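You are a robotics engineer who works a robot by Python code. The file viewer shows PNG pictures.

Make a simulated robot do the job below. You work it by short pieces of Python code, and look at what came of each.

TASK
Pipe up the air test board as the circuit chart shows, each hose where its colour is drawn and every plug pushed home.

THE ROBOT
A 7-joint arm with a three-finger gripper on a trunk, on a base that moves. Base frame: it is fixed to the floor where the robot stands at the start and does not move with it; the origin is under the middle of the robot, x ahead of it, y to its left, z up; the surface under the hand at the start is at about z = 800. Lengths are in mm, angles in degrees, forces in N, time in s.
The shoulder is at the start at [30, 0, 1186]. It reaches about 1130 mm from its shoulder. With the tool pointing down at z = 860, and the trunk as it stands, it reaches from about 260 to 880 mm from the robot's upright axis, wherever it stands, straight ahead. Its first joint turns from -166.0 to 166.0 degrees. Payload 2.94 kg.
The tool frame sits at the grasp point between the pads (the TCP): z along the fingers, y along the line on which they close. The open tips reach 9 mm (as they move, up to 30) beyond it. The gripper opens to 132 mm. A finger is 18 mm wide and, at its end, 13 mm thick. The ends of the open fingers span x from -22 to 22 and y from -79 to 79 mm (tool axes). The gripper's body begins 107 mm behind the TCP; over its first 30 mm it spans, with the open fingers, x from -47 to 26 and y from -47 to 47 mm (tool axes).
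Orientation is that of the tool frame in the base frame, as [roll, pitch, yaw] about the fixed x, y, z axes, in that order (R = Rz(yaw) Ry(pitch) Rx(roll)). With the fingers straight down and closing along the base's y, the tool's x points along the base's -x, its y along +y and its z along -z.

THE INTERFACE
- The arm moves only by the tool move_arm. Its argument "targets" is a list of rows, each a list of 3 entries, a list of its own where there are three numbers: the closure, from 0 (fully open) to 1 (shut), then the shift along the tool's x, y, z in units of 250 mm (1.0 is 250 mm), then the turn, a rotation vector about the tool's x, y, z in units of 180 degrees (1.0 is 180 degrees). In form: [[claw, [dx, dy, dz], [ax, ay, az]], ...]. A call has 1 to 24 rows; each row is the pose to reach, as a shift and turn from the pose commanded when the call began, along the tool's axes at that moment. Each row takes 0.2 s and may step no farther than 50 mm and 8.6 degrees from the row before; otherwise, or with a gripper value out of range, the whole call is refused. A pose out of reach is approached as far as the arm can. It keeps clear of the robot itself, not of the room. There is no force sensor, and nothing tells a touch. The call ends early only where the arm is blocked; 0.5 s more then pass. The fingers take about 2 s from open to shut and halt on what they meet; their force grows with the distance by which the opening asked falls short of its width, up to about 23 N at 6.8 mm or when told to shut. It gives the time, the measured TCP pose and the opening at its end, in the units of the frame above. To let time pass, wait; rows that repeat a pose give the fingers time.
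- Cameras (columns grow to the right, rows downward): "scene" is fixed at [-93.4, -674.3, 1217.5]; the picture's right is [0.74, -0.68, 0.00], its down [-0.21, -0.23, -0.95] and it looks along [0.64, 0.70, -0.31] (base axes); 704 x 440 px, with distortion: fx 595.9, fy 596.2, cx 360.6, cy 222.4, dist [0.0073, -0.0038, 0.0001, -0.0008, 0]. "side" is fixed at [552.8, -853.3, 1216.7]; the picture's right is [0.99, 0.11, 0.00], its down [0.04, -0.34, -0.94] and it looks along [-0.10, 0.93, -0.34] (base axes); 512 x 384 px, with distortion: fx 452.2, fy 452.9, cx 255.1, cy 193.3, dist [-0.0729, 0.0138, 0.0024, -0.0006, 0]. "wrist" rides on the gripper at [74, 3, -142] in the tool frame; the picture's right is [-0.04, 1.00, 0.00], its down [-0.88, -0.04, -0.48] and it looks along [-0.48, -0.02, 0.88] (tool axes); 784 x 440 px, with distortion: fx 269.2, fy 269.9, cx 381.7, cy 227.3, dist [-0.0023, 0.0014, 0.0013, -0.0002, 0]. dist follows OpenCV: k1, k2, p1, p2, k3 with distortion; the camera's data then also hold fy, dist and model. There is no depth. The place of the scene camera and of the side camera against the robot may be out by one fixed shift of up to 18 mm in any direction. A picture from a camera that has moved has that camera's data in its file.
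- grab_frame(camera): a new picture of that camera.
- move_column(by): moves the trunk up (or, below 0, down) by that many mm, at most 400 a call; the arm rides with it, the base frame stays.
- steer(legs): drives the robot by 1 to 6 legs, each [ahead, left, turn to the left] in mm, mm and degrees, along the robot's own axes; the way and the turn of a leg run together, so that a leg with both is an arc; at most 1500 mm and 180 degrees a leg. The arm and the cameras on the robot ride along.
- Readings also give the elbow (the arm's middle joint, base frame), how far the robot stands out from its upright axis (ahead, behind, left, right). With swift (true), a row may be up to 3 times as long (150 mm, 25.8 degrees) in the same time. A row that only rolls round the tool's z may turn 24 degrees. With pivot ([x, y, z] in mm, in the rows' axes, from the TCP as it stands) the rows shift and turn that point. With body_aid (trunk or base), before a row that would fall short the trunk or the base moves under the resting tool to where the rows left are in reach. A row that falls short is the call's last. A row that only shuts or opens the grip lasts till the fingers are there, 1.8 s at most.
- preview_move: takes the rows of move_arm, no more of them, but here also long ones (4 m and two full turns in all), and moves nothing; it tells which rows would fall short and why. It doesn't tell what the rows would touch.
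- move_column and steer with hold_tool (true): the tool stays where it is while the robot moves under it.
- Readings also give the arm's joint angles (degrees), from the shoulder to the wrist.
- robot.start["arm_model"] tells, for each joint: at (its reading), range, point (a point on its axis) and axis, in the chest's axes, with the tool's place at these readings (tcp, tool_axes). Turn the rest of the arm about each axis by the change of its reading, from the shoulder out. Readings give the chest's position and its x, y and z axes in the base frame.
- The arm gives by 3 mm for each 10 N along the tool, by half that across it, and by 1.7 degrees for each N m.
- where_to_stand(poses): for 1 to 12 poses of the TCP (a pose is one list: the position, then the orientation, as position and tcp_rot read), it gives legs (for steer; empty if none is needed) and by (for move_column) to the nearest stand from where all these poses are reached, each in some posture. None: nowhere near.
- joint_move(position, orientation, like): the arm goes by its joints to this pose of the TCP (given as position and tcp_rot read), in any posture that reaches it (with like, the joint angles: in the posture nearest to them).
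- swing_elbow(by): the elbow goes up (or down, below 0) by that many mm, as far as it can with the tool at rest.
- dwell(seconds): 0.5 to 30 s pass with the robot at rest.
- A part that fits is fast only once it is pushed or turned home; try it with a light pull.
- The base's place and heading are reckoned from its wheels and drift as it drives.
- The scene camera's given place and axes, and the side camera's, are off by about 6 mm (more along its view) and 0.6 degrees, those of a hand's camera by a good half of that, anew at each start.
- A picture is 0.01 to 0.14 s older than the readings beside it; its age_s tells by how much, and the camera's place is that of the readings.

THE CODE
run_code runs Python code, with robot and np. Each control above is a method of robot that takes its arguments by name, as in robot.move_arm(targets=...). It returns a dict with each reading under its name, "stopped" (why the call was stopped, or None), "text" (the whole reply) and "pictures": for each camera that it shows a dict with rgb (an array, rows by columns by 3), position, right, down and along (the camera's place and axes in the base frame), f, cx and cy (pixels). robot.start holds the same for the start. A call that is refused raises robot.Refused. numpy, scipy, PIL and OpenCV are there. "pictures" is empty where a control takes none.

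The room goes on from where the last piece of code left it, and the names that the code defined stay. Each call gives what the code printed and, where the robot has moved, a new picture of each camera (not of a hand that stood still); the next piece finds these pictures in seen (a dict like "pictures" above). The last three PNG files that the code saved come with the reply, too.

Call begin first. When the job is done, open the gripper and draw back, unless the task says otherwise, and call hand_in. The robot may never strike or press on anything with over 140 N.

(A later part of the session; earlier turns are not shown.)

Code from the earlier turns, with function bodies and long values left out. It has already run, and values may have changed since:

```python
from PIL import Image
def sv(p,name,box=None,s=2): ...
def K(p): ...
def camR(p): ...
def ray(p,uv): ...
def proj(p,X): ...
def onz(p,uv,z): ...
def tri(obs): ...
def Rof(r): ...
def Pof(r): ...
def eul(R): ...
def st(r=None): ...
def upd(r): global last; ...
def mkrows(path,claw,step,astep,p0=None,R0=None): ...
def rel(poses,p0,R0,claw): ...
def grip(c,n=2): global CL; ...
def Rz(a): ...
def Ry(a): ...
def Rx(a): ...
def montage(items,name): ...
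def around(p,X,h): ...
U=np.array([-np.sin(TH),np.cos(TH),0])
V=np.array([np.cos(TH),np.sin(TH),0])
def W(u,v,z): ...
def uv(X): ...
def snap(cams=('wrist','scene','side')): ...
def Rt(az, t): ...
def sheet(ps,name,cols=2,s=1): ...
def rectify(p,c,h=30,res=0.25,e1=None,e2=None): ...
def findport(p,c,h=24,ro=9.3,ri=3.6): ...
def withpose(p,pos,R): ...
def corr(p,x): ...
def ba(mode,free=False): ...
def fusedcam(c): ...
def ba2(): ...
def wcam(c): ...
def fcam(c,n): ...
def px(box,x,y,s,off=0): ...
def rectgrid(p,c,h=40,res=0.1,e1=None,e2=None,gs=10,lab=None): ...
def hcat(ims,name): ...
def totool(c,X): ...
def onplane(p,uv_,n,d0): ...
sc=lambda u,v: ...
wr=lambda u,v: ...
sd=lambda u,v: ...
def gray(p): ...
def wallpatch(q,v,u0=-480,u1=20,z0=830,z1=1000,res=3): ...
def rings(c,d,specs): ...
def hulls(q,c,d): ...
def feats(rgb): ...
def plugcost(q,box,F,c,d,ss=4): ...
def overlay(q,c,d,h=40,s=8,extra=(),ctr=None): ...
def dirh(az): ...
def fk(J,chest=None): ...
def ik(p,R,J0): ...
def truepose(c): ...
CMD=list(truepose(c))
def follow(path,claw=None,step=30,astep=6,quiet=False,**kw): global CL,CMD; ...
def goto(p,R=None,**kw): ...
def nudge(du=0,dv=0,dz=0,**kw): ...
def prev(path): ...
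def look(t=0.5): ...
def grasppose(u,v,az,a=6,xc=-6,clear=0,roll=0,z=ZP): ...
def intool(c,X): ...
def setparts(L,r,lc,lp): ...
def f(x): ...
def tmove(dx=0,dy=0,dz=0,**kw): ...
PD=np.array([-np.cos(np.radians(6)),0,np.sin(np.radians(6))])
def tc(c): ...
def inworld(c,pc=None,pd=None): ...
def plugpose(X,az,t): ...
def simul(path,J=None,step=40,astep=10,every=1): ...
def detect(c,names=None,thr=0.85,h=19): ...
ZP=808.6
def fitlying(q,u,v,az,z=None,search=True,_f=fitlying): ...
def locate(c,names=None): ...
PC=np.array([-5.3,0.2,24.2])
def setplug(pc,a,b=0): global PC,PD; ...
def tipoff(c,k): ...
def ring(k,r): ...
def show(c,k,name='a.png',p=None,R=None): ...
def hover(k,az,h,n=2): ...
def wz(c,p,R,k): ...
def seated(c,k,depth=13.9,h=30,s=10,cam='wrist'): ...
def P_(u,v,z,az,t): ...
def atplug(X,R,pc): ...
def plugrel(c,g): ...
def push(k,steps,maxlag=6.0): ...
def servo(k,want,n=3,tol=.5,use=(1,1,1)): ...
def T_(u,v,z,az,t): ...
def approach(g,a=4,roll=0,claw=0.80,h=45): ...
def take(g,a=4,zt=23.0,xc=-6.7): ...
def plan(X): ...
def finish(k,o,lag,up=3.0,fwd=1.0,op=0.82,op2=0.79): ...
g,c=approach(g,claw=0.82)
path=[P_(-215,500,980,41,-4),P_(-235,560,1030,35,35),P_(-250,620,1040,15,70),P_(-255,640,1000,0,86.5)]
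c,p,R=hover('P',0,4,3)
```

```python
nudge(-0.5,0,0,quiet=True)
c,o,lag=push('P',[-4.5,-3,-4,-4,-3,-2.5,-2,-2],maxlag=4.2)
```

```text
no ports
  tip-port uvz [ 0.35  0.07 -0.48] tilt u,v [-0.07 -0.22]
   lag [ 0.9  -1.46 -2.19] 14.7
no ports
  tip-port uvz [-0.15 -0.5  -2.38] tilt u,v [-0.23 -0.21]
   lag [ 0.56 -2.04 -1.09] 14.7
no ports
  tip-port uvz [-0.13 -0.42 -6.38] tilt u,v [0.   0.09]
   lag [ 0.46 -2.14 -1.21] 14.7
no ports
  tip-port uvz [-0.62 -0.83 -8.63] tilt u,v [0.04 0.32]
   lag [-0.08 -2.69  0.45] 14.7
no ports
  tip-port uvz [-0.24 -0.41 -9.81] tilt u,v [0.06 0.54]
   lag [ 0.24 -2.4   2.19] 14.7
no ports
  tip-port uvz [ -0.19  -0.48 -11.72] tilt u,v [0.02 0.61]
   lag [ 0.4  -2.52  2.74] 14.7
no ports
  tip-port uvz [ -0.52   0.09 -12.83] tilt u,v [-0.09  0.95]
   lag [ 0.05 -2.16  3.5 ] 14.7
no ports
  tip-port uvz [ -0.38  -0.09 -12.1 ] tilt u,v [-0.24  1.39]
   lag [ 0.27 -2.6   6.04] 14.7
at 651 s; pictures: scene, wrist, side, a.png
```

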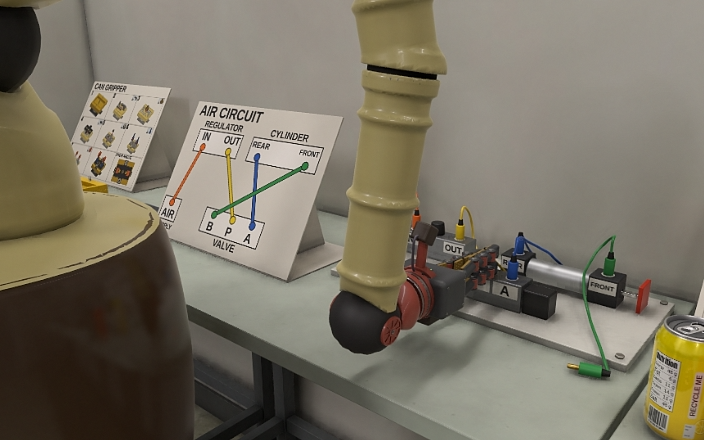

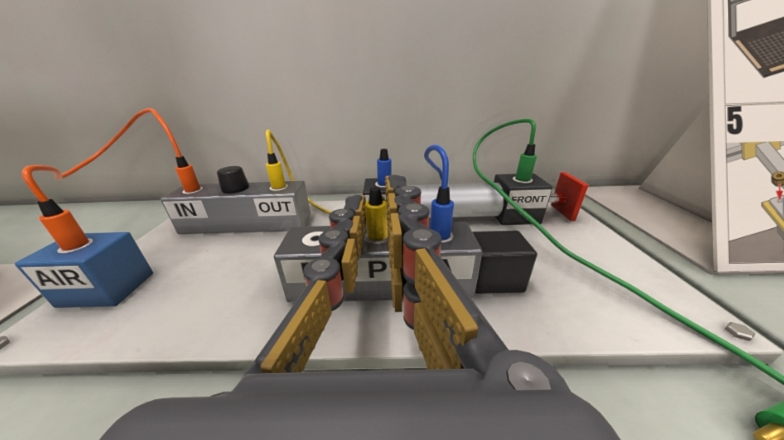

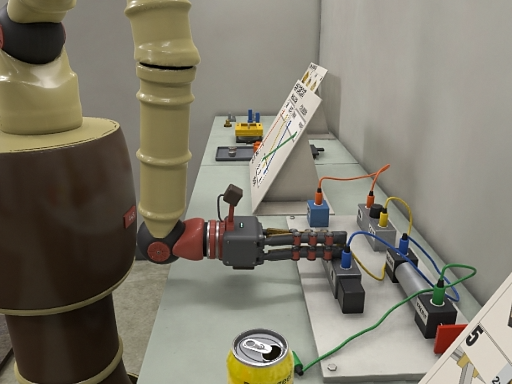

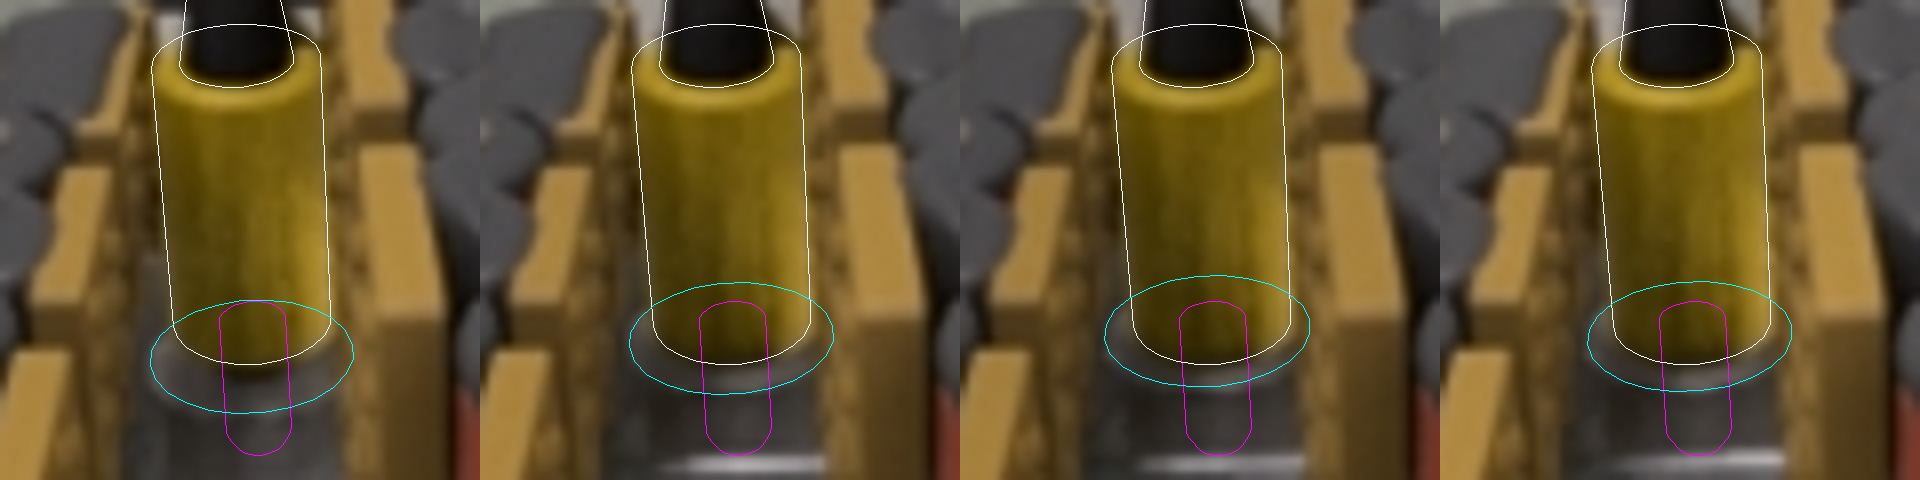

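```python
o[2]=-12.3
finish('P',o,np.array([0,0,5.7]),up=3.8,fwd=0.0,op=0.835,op2=0.82)
```

```text
t 652.7 pos [603.9, -172.7, 879.3] rot [172.0, -86.9, 15.8] gap 21.5 J [34.1, 47.6, 44.3, 96.3, 138.1, 93.1, -6.0] stop None
no ports
  tip-port uvz [ -0.53   0.05 -12.5 ] tilt u,v [-0.43  0.41]
no ports
  tip-port uvz [  0.32   1.12 -11.42] tilt u,v [-0.17 -0.13]
no ports
  tip-port uvz [ 0.54 -1.08 -8.74] tilt u,v [-0.23 -0.09]
no ports
  tip-port uvz [-0.5  -0.11 -8.77] tilt u,v [-0.15 -0.06]
t 659.1 pos [604.6, -172.2, 883.3] rot [178.1, -86.4, 9.9] gap 15.0 J [34.2, 46.6, 44.2, 97.2, 138.0, 92.6, -5.6] stop None
no ports
  tip-port uvz [-0.65  0.2  -8.48] tilt u,v [-0.11 -0.07]
no ports
  tip-port uvz [-0.97  0.63 -9.53] tilt u,v [-0.03  0.57]
   lag [-0.08 -1.29  1.59] 15.0
no ports
  tip-port uvz [ -0.94   0.39 -10.04] tilt u,v [-0.3   1.32]
   lag [ 0.09 -1.99  5.18] 15.0
  moved by -1.5564749258051052
no ports
  tip-port uvz [-0.94  0.65 -9.51] tilt u,v [-0.22  0.16]
   pull lag [ 0.09 -1.01 -1.5 ] rose 0.5284623612154746
t 666.2 pos [602.9, -172.3, 881.1] rot [178.4, -86.7, 9.6] gap 23.6 J [34.2, 47.1, 44.4, 96.6, 137.9, 92.9, -5.7] stop None
no ports
at 667 s; pictures: scene, wrist, side, a.png
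```

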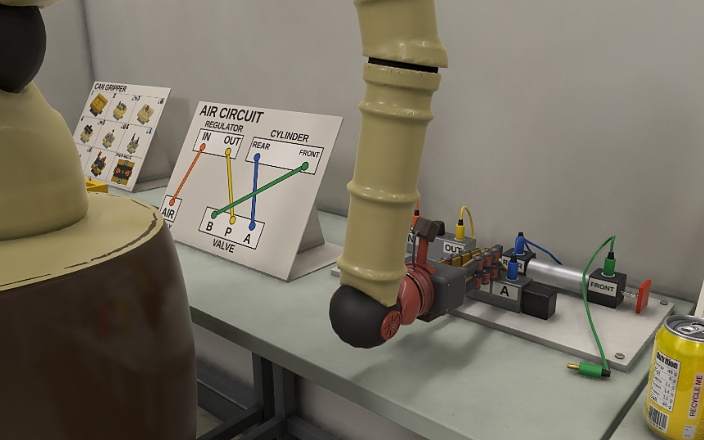

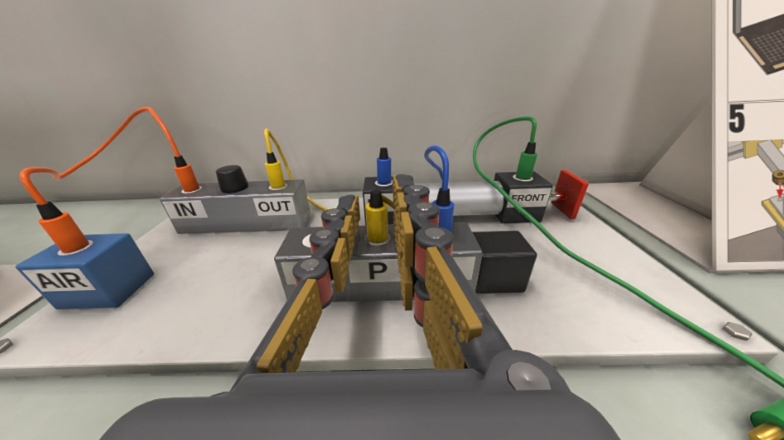

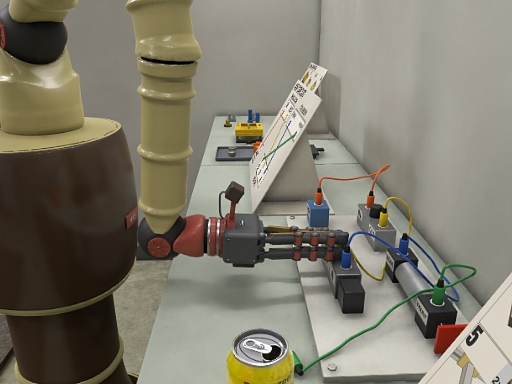

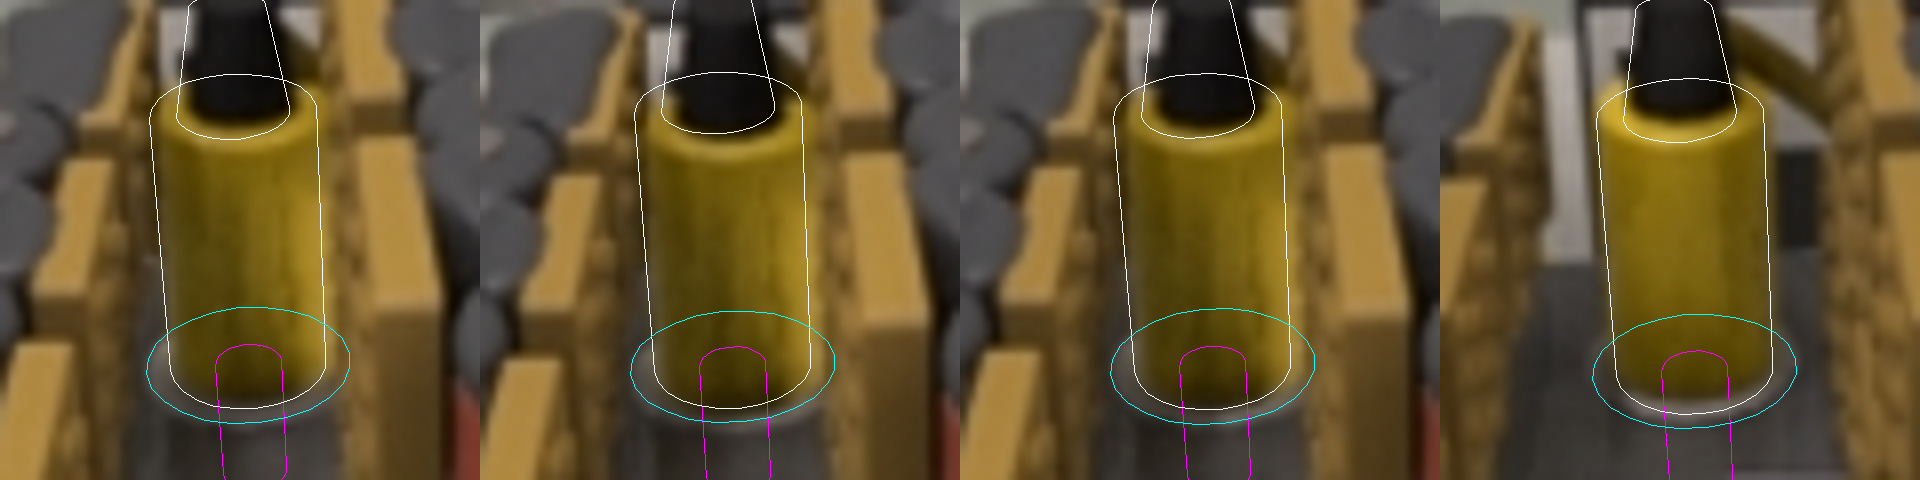

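```python
goto(CMD[0]-CMD[1][:,2]*18+[0,0,4],step=4,quiet=True); nudge(dz=25,dv=-12,step=8,quiet=True); nudge(dv=-10,dz=60,step=15,quiet=True)
path=[T_(-260,540,1030,5,82),T_(-280,500,1040,45,45),T_(-320,470,1040,100,5),T_(-370,460,1030,190,0),T_(-420,470,1010,270,0),T_(-440,480,980,290,-4)]
follow(path,claw=0.8,step=35,astep=8)
c=look(); q=wcam(c); rectgrid(q,W(-480,490,ZP),100,0.25,gs=20,lab=1).save('a.png')
```

```text
t 680.5 pos [535.2, -369.4, 979.3] rot [-180.0, 3.8, -62.0] gap 26.1 J [37.0, 33.1, 14.9, 87.2, 2.3, 48.0, -156.6] stop None
   meas-cmd uvz [ 0.55 -0.65 -0.7 ] rot [-0.01  0.2  -0.1 ]
at 681 s; pictures: scene, wrist, side, a.png
```

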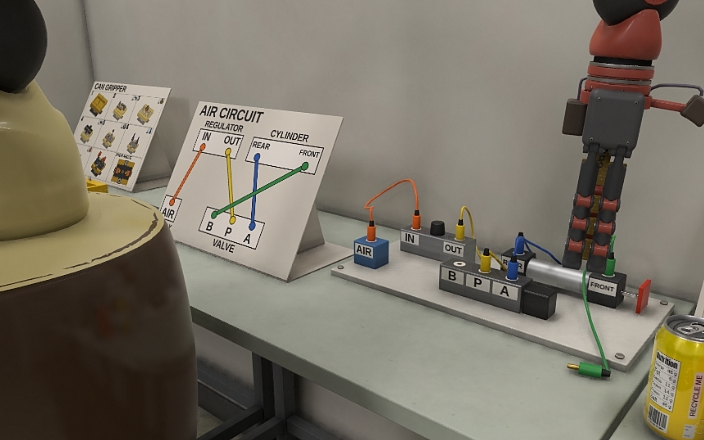

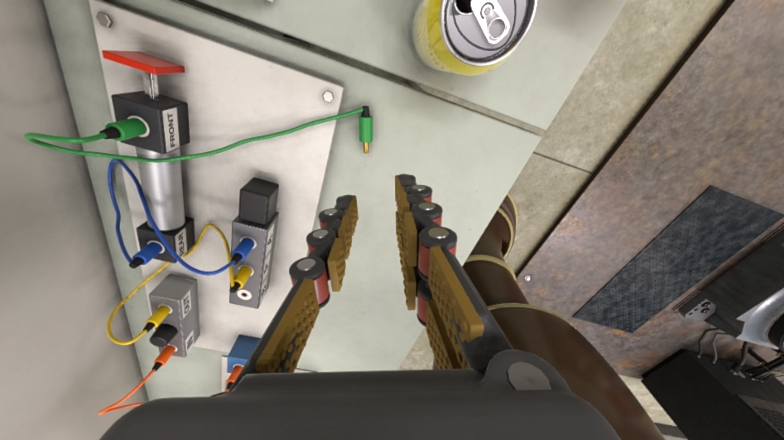

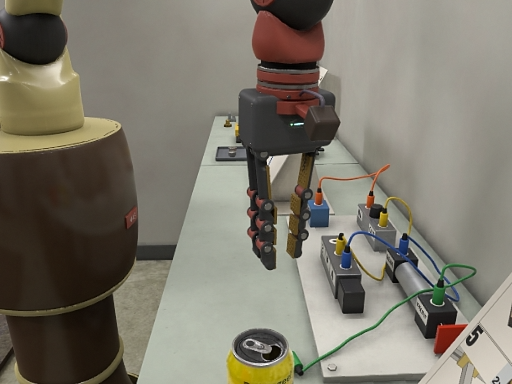

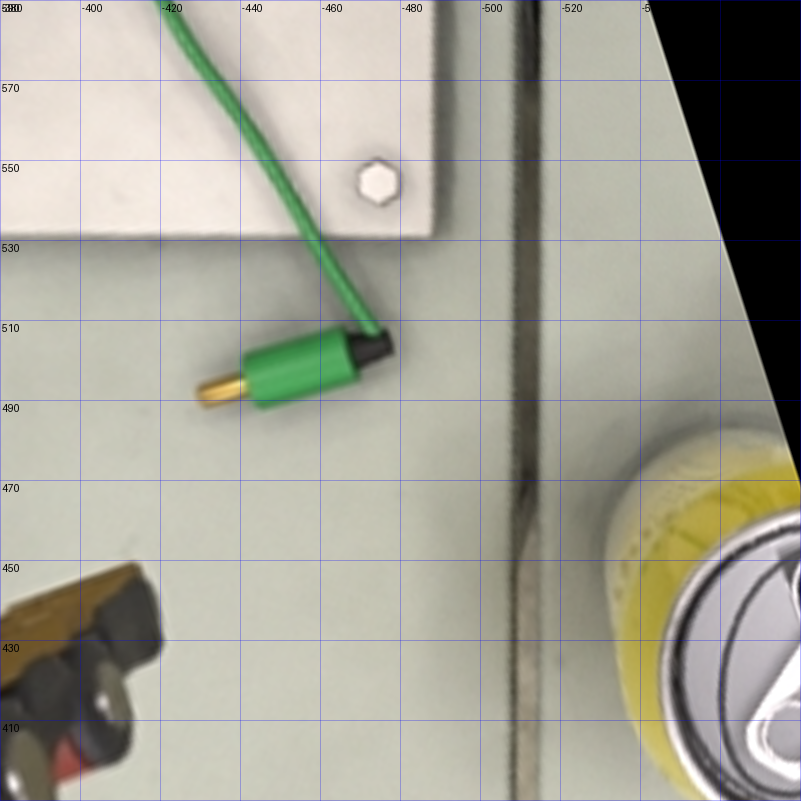

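```python
g=fitlying(q,-455,498,-74); print(g)
_,R=grasppose(*g,a=0); pG=atplug(W(g[0],g[1],ZP),R,[4,0,23.5])
follow([(pG+[0,0,70],R),(pG+[0,0,15],R)],claw=0.84,step=12,astep=4)
c=look(); g,q=plugrel(c,g); overlay(q,W(g[0],g[1],ZP),-dirh(g[2]),h=70,s=6).save('a.png')
```

```text
[-455.78  498.37  -73.08]
t 683.9 pos [553.4, -379.5, 844.9] rot [-179.6, 0.2, -65.1] gap 21.7 J [36.1, 43.5, 19.7, 82.4, 0.7, 34.1, -151.7] stop None
   meas-cmd uvz [-0.01 -1.22 -2.2 ] rot [ 0.4  -0.2  -0.08]
no ports
  plug [-456.05  498.27  -73.38] in tool [ 5.4  -0.42 36.71] lag [ 0.78 -1.12 -1.78]
at 684 s; pictures: scene, wrist, side, a.png
```

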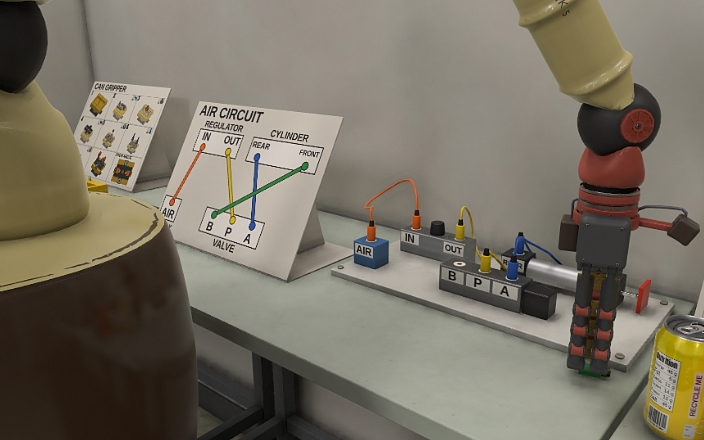

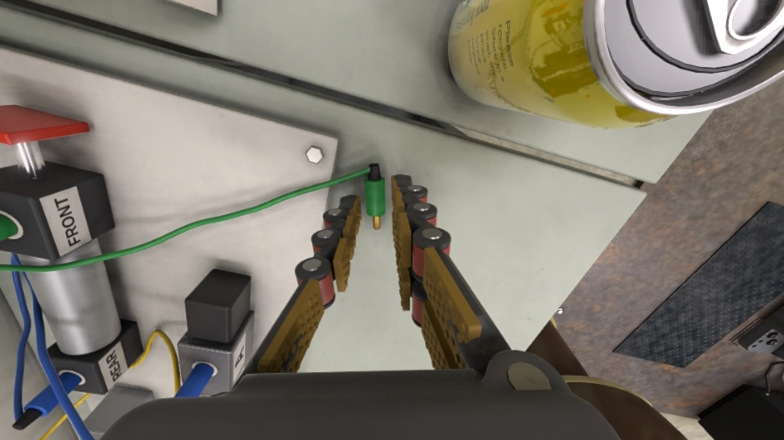

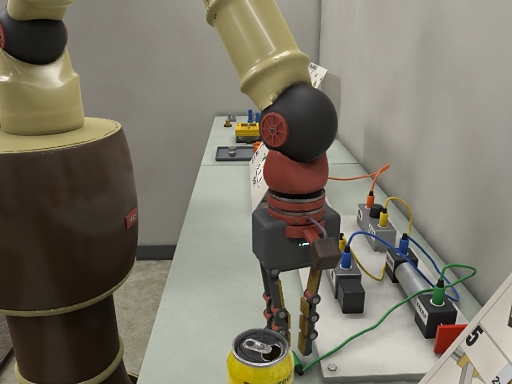

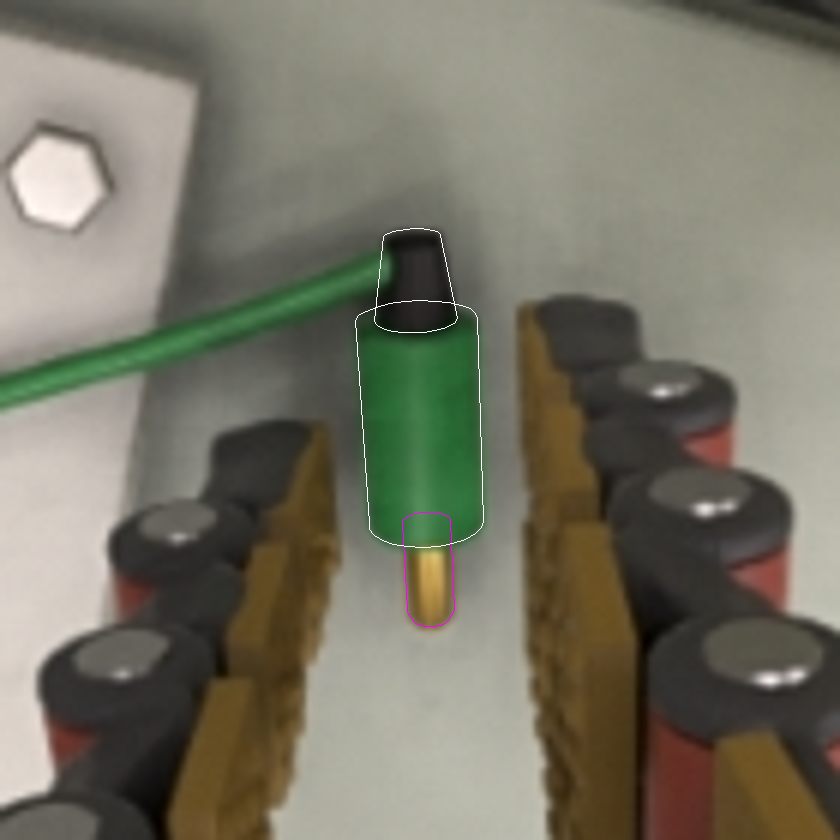

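```python
tmove(1.0,-0.3,12.8,step=2,quiet=True); c=look(); g,q=plugrel(c,g)
grip(1.0,5)
p0,R0=CMD[0].copy(),CMD[1].copy(); R1=Rz(-10)@R0
print('heading',np.degrees(np.arctan2(R1[:,0]@U,R1[:,0]@V)))
follow([(p0+[0,0,10],R0),(p0+W(100,-20,10),R1),(p0+W(100,-20,0),R1)],step=8,astep=3)
grip(0.80,3); nudge(dz=30,step=6,quiet=True)
c=look(1); g=fitlying(wcam(c),g[0]+100,g[1]-20,g[2]+10); print(g)
overlay(wcam(c),W(g[0],g[1],ZP),-dirh(g[2]),h=70,s=6).save('a.png')
```

```text
no ports
  plug [-455.23  497.99  -73.38] in tool [ 3.67  0.19 24.75] lag [ 1.05 -0.82 -0.94]
t 688.3 pos [554.1, -379.3, 833.2] rot [179.8, -0.1, -65.0] gap 14.8 J [35.9, 44.9, 19.8, 81.3, -0.2, 33.7, -150.8] stop None
heading -83.08260740654143
t 692.2 pos [523.2, -283.4, 834.0] rot [-179.8, -0.1, -75.1] gap 14.8 J [30.1, 35.8, 25.5, 93.4, 0.5, 24.8, -135.5] stop None
   meas-cmd uvz [ 0.2  1.5 -0.3] rot [ 0.2   0.1  -0.08]
t 693.3 pos [522.6, -283.8, 833.4] rot [-179.8, 0.0, -75.1] gap 26.0 J [30.1, 36.0, 25.5, 93.3, 0.5, 24.8, -135.5] stop None
[-354.63  478.08  -82.65]
at 696 s; pictures: scene, wrist, side, a.png
```

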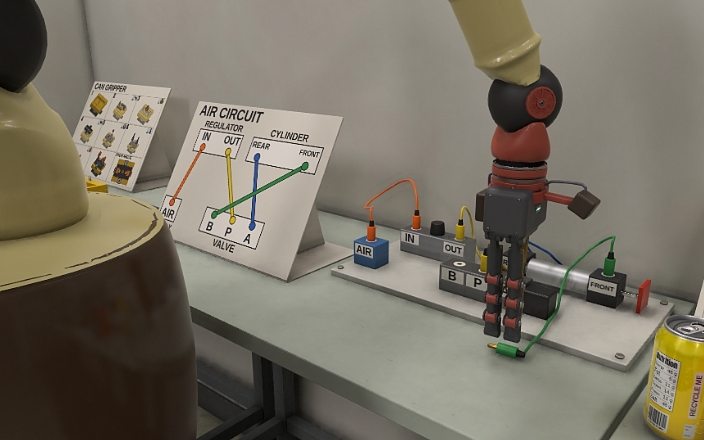

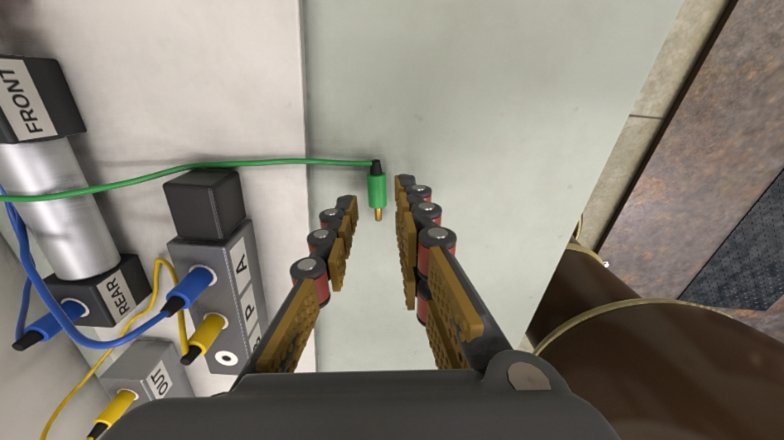

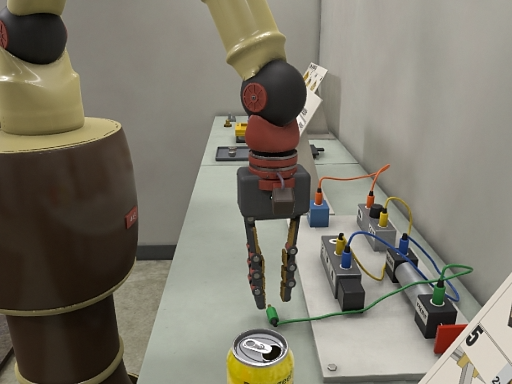

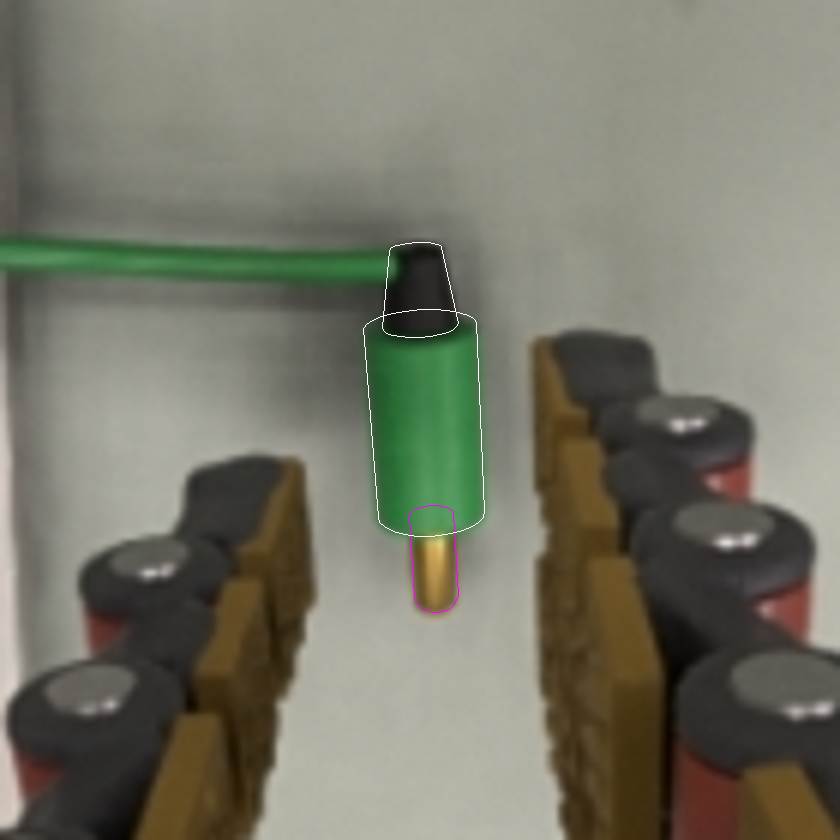

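```python
g,c=approach(g,claw=0.82,h=30)
c=take(g,xc=-6.4)
```

```text
seen [-355.47  477.96  -82.97]
  ports ['B'] res 0.01
  plug [-355.37  477.8   -82.95] in tool [-6.96 -0.14 35.46] lag [ 0.25 -0.43 -0.44]
  ports ['B'] res 0.01
  e [-0.52 -0.2   9.51]
no ports
  e [0.38 0.04 2.38]
no ports
  plug [-355.14  477.34  -82.9 ] in tool [-6.35  0.23 22.67] lag [ 1.02 -0.67 -1.29]
t 704.2 pos [524.1, -294.6, 830.3] rot [-180.0, 3.7, -75.2] gap 15.1 J [32.1, 38.3, 24.4, 90.1, 5.4, 29.7, -141.6] stop None
no ports
in tool [-5.34  0.27 22.52]
t 706.2 pos [523.8, -294.2, 880.9] rot [-180.0, 3.7, -75.2] gap 15.1 J [32.1, 33.4, 23.1, 92.3, 4.8, 33.6, -141.0] stop None
   meas-cmd uvz [ 0.47 -0.81 -1.21] rot [0.01 0.3  0.13]
at 707 s; pictures: scene, wrist, side, a.png
```

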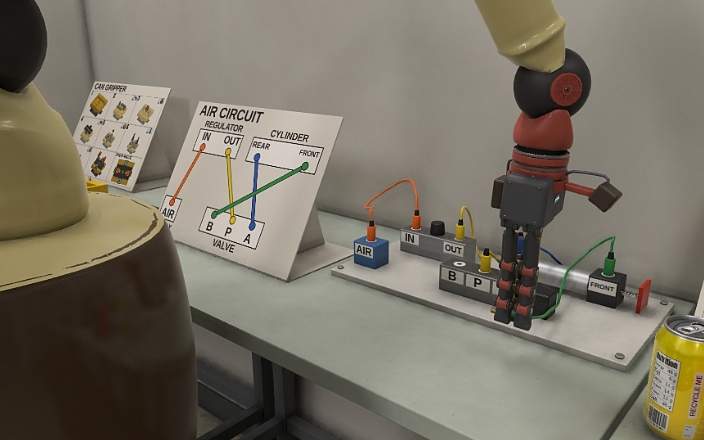

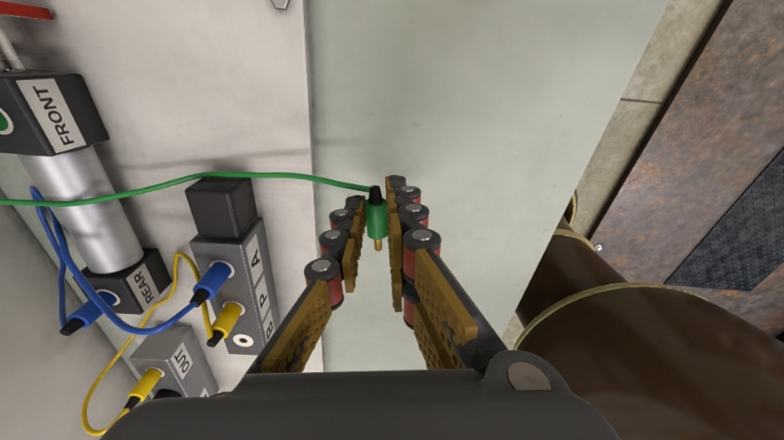

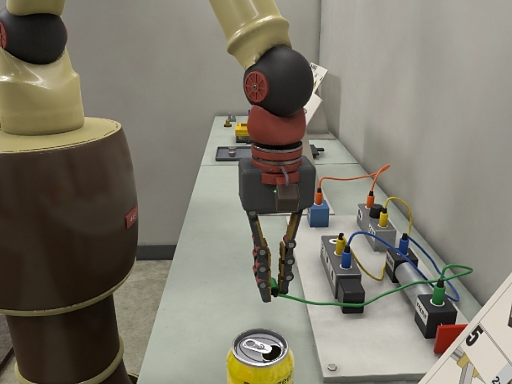

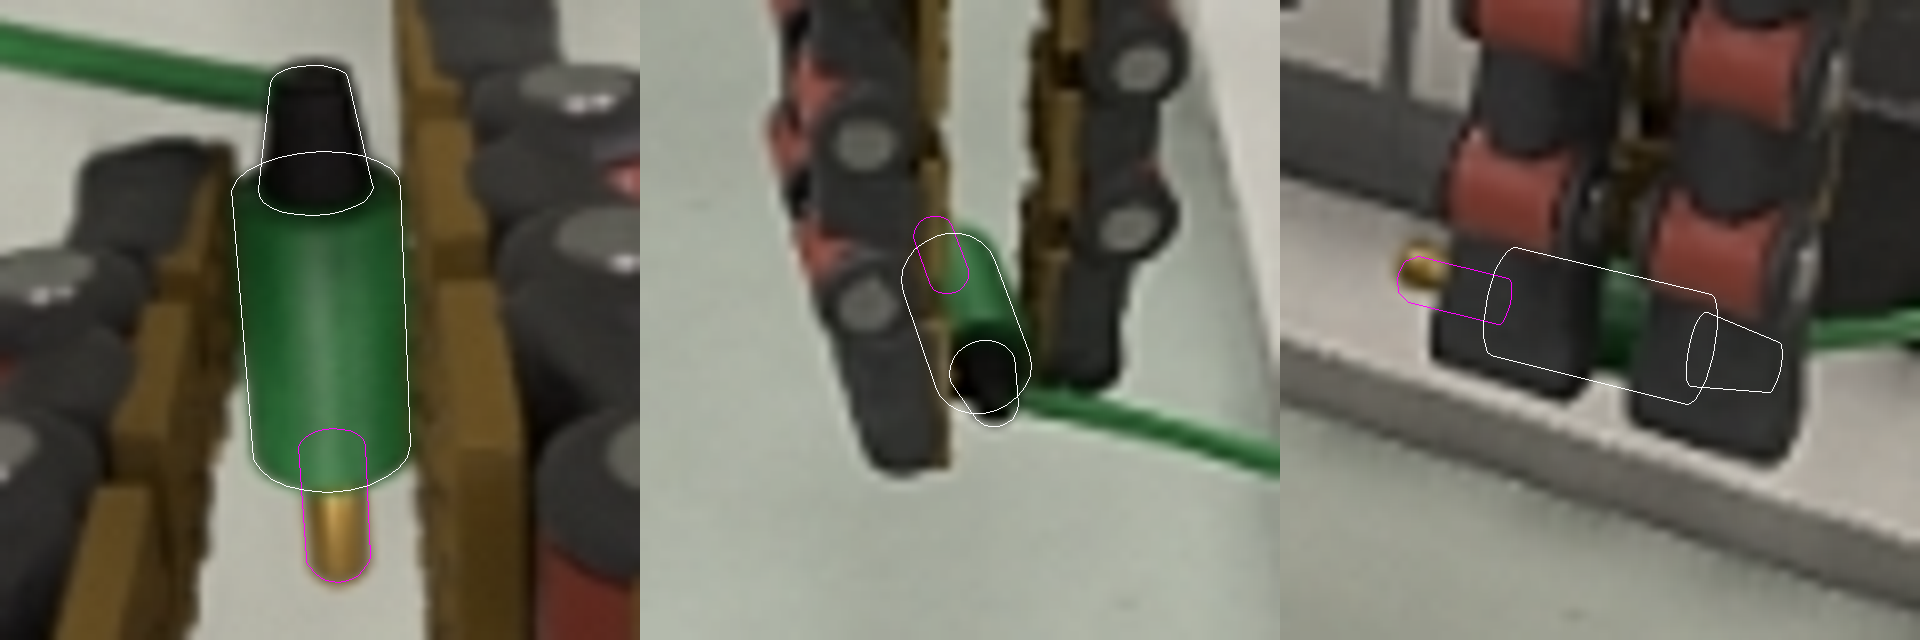

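```python
setplug([-5.8,0.2,22.6],3.7)
path=[P_(-345,510,985,-82,-4),P_(-290,560,1035,-72,35),P_(-240,595,1035,-54,70),P_(-208,597,995,-40,86.3)]
simul(path+[P_(-208,597,868,-40,86.3)],every=3); prev(path+[P_(-208,597,868,-40,86.3)])
follow(path,step=12,astep=4)
c=look(1); p,R=locate(c)
hcat([overlay(tc(c),PC,PD,h=36),overlay(fcam(c,'scene'),p+R@PC,R@PD,h=24,s=12),overlay(fcam(c,'side'),p+R@PC,R@PD,h=24,s=12)],'a.png')
```

```text
[  31.   32.   22.   92.    5.   38. -140.] 0.0 tcp [-361.  487.  913.] wrist [-380.  490. 1181.] elbow [-210.  282. 1497.]
[  29.   27.   17.   91.    4.   47. -138.] 0.0 tcp [-352.  511. 1007.] wrist [-371.  514. 1274.] elbow [-179.  259. 1540.]
[  16.   14.   24.  100.  -29.   31. -105.] 0.0 tcp [-310.  539. 1037.] wrist [-225.  514. 1290.] elbow [-100.  238. 1574.]
[  3.  -0.  46.  97. -79.  35. -56.] 0.0 tcp [-268.  564. 1055.] wrist [ -98.  490. 1248.] elbow [ -44.  217. 1556.]
[  -6.   -6.   69.   93. -117.   56.  -23.] 0.0 tcp [-224.  584. 1048.] wrist [ -21.  436. 1140.] elbow [ -13.  225. 1497.]
[  -5.   -0.   83.   86. -142.   78.   -7.] 0.0 tcp [-194.  580. 1002.] wrist [ -22.  375. 1020.] elbow [ -17.  256. 1417.]
[  -5.   16.   87.   72. -142.   83.   -3.] 0.0 tcp [-194.  580.  907.] wrist [-22. 375. 924.] elbow [ -19.  300. 1332.]
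every row is in reach
t 715.8 pos [600.4, -111.4, 1000.4] rot [-177.0, -86.1, -35.0] gap 15.1 J [-5.1, 2.0, 79.9, 89.1, -142.2, 79.3, -5.1] stop None
   meas-cmd uvz [ 0.73 -0.75 -1.85] rot [ 0.11 -0.19  0.2 ]
  ports ['B'] res 0.0
at 717 s; pictures: scene, wrist, side, a.png
```

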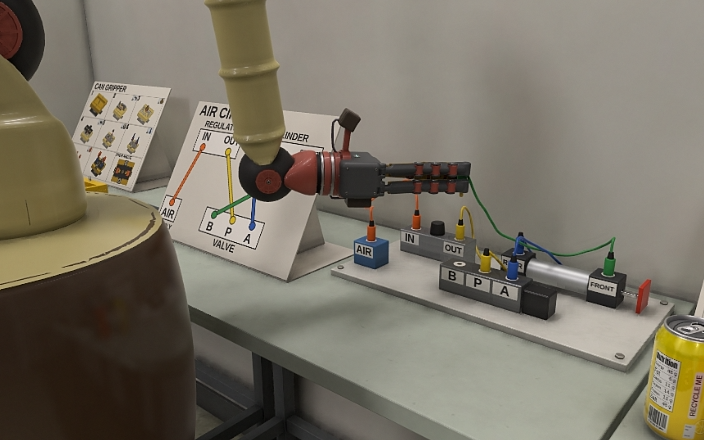

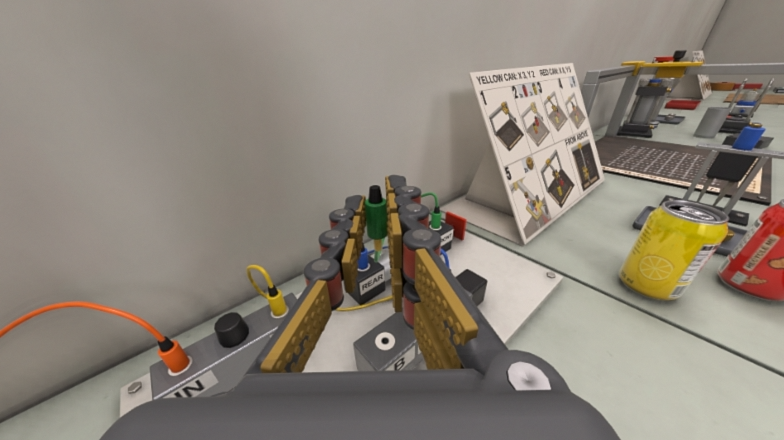

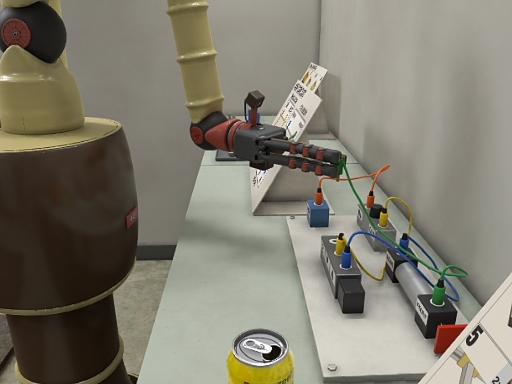

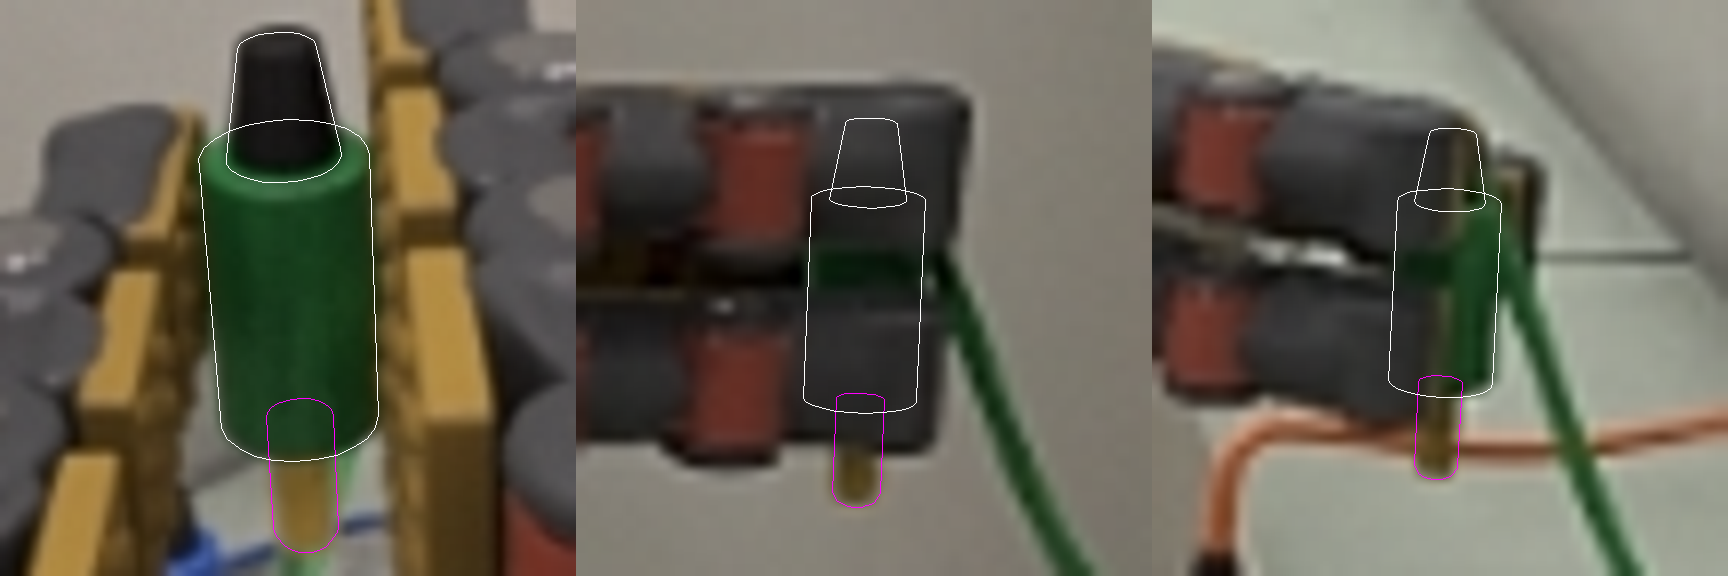

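```python
setplug([-5.5,0.2,22.4],3.7)
follow([P_(-208,597,920,-40,86.3)],step=8,astep=3)
c,p,R=hover('B',-40,4,3); show(c,'B',p=p,R=R)
ex=[ring('B',9.3),ring('B',3.3)]
hcat([overlay(fcam(c,'scene'),p+R@PC,R@PD,h=27,s=12,extra=ex),Image.fromarray(c['side']['rgb']).crop((300,170,462,332)).resize((648,648),Image.BICUBIC)],'b.png')
```

```text
t 719.1 pos [600.5, -110.1, 926.2] rot [-179.6, -86.8, -32.4] gap 15.1 J [-5.2, 14.7, 83.3, 78.3, -142.6, 83.9, -2.1] stop None
   meas-cmd uvz [ 2.12 -0.61 -0.73] rot [0.1  0.5  0.02]
t 720.9 pos [601.6, -112.5, 893.5] rot [-179.6, -86.3, -32.5] gap 15.1 J [-4.8, 20.1, 83.7, 73.9, -143.0, 84.6, -1.2] stop None
   meas-cmd uvz [ 0.09  0.01 -3.55] rot [0.   0.   0.03]
no ports
  tip-port uvz [ 0.05 -0.43  3.64] tilt u,v [0.06 0.03]
no ports
  tip-port uvz [ 0.15 -0.11  4.14] tilt u,v [0.06 0.03]
at 722 s; pictures: scene, wrist, side, a.png, b.png
```

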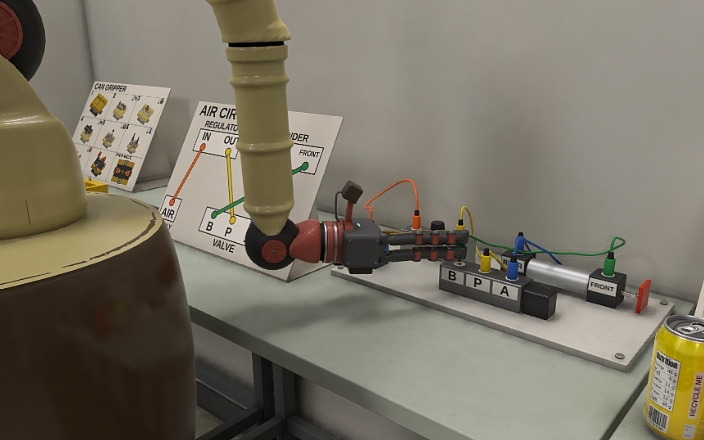

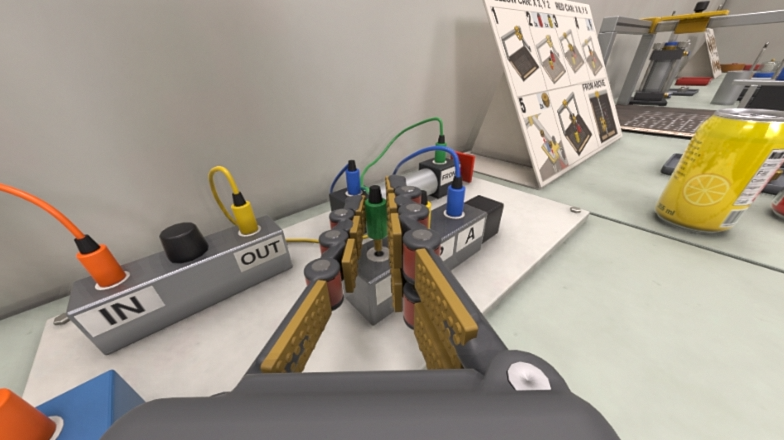

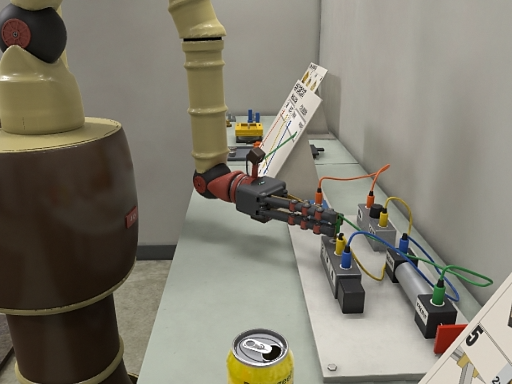

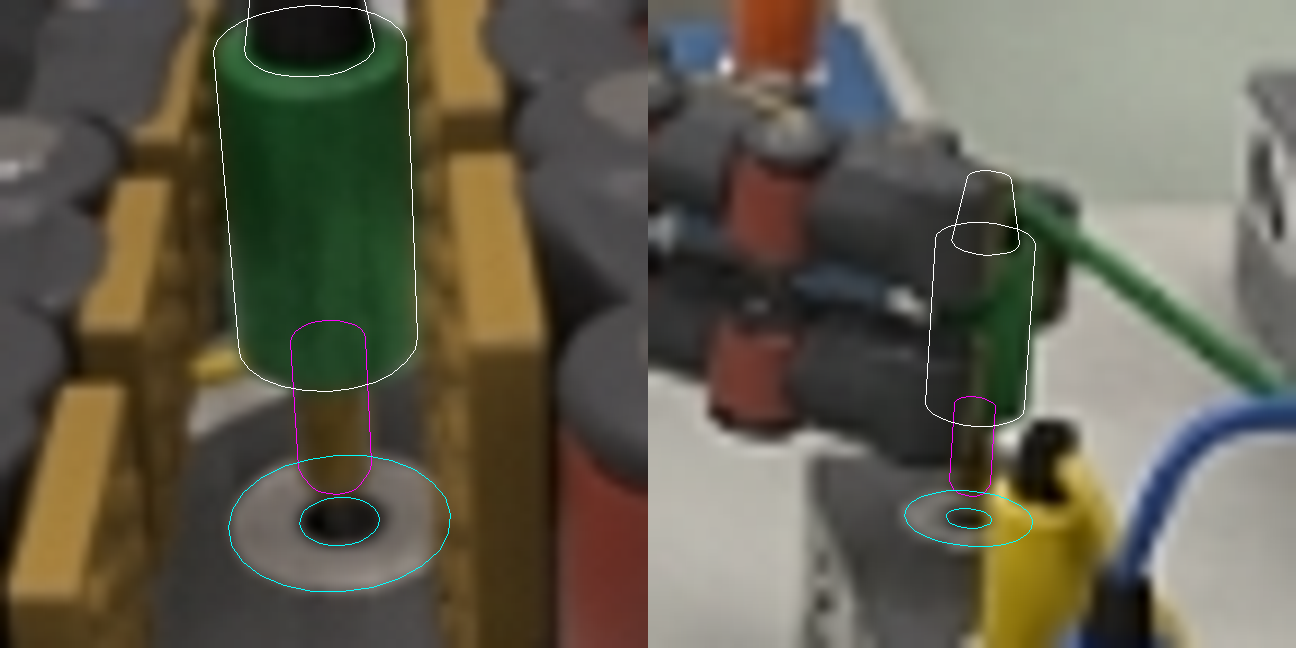

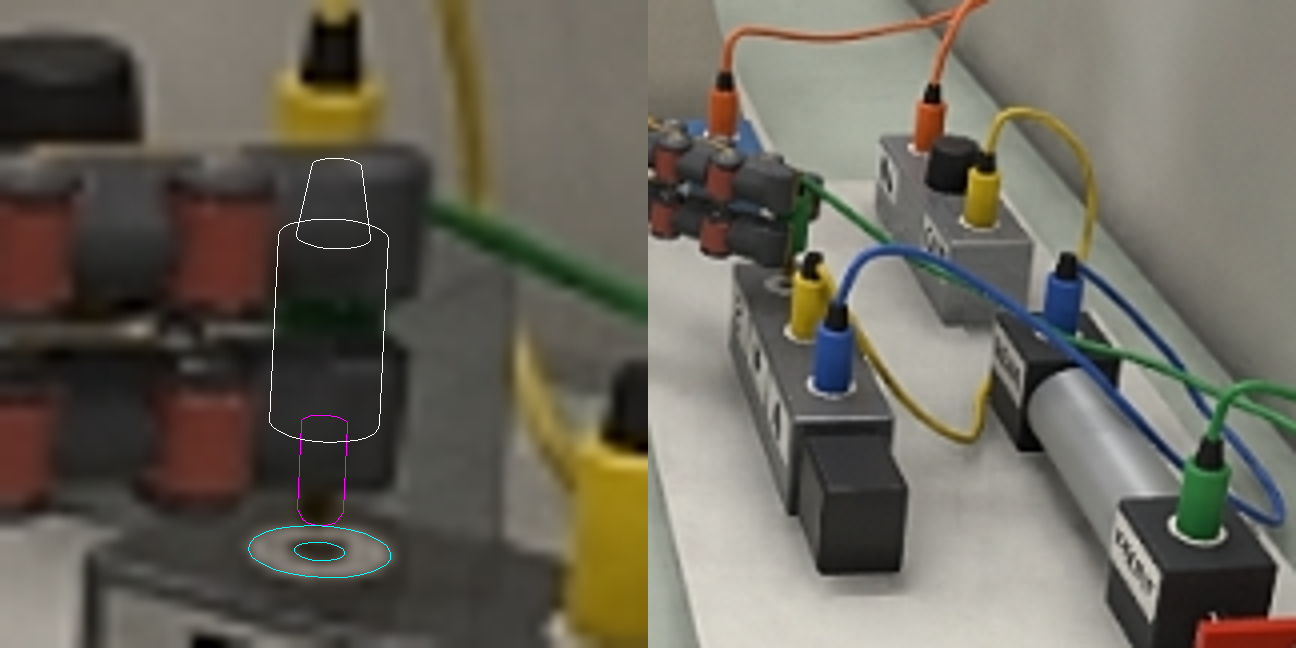

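```python
c,o,lag=push('B',[-4,-3,-4,-3.5,-3,-2,-2],maxlag=3.8)
```

```text
no ports
  tip-port uvz [ 0.61 -0.55  1.  ] tilt u,v [ 0.01 -0.03]
   lag [ 0.63 -0.98 -2.35] 15.1
no ports
  tip-port uvz [ 0.28 -0.22 -1.51] tilt u,v [ 0.01 -0.03]
   lag [ 0.32 -0.63 -1.86] 15.1
no ports
  tip-port uvz [ 0.06 -0.18 -3.99] tilt u,v [-0.18  0.1 ]
   lag [ 0.23 -0.65 -0.43] 15.1
no ports
  tip-port uvz [-0.9  -0.75 -7.24] tilt u,v [-0.23  0.18]
   lag [-0.69 -1.26 -0.22] 15.1
no ports
  tip-port uvz [-0.08  0.66 -7.98] tilt u,v [-0.42  0.36]
   lag [0.24 0.05 1.94] 15.1
no ports
  tip-port uvz [  0.64  -0.95 -10.3 ] tilt u,v [-0.46  0.41]
   lag [ 0.98 -1.59  1.6 ] 15.1
no ports
  tip-port uvz [  0.27  -0.89 -10.55] tilt u,v [-0.51  0.45]
   lag [ 0.7  -1.52  3.33] 15.1
at 731 s; pictures: scene, wrist, side, a.png
```

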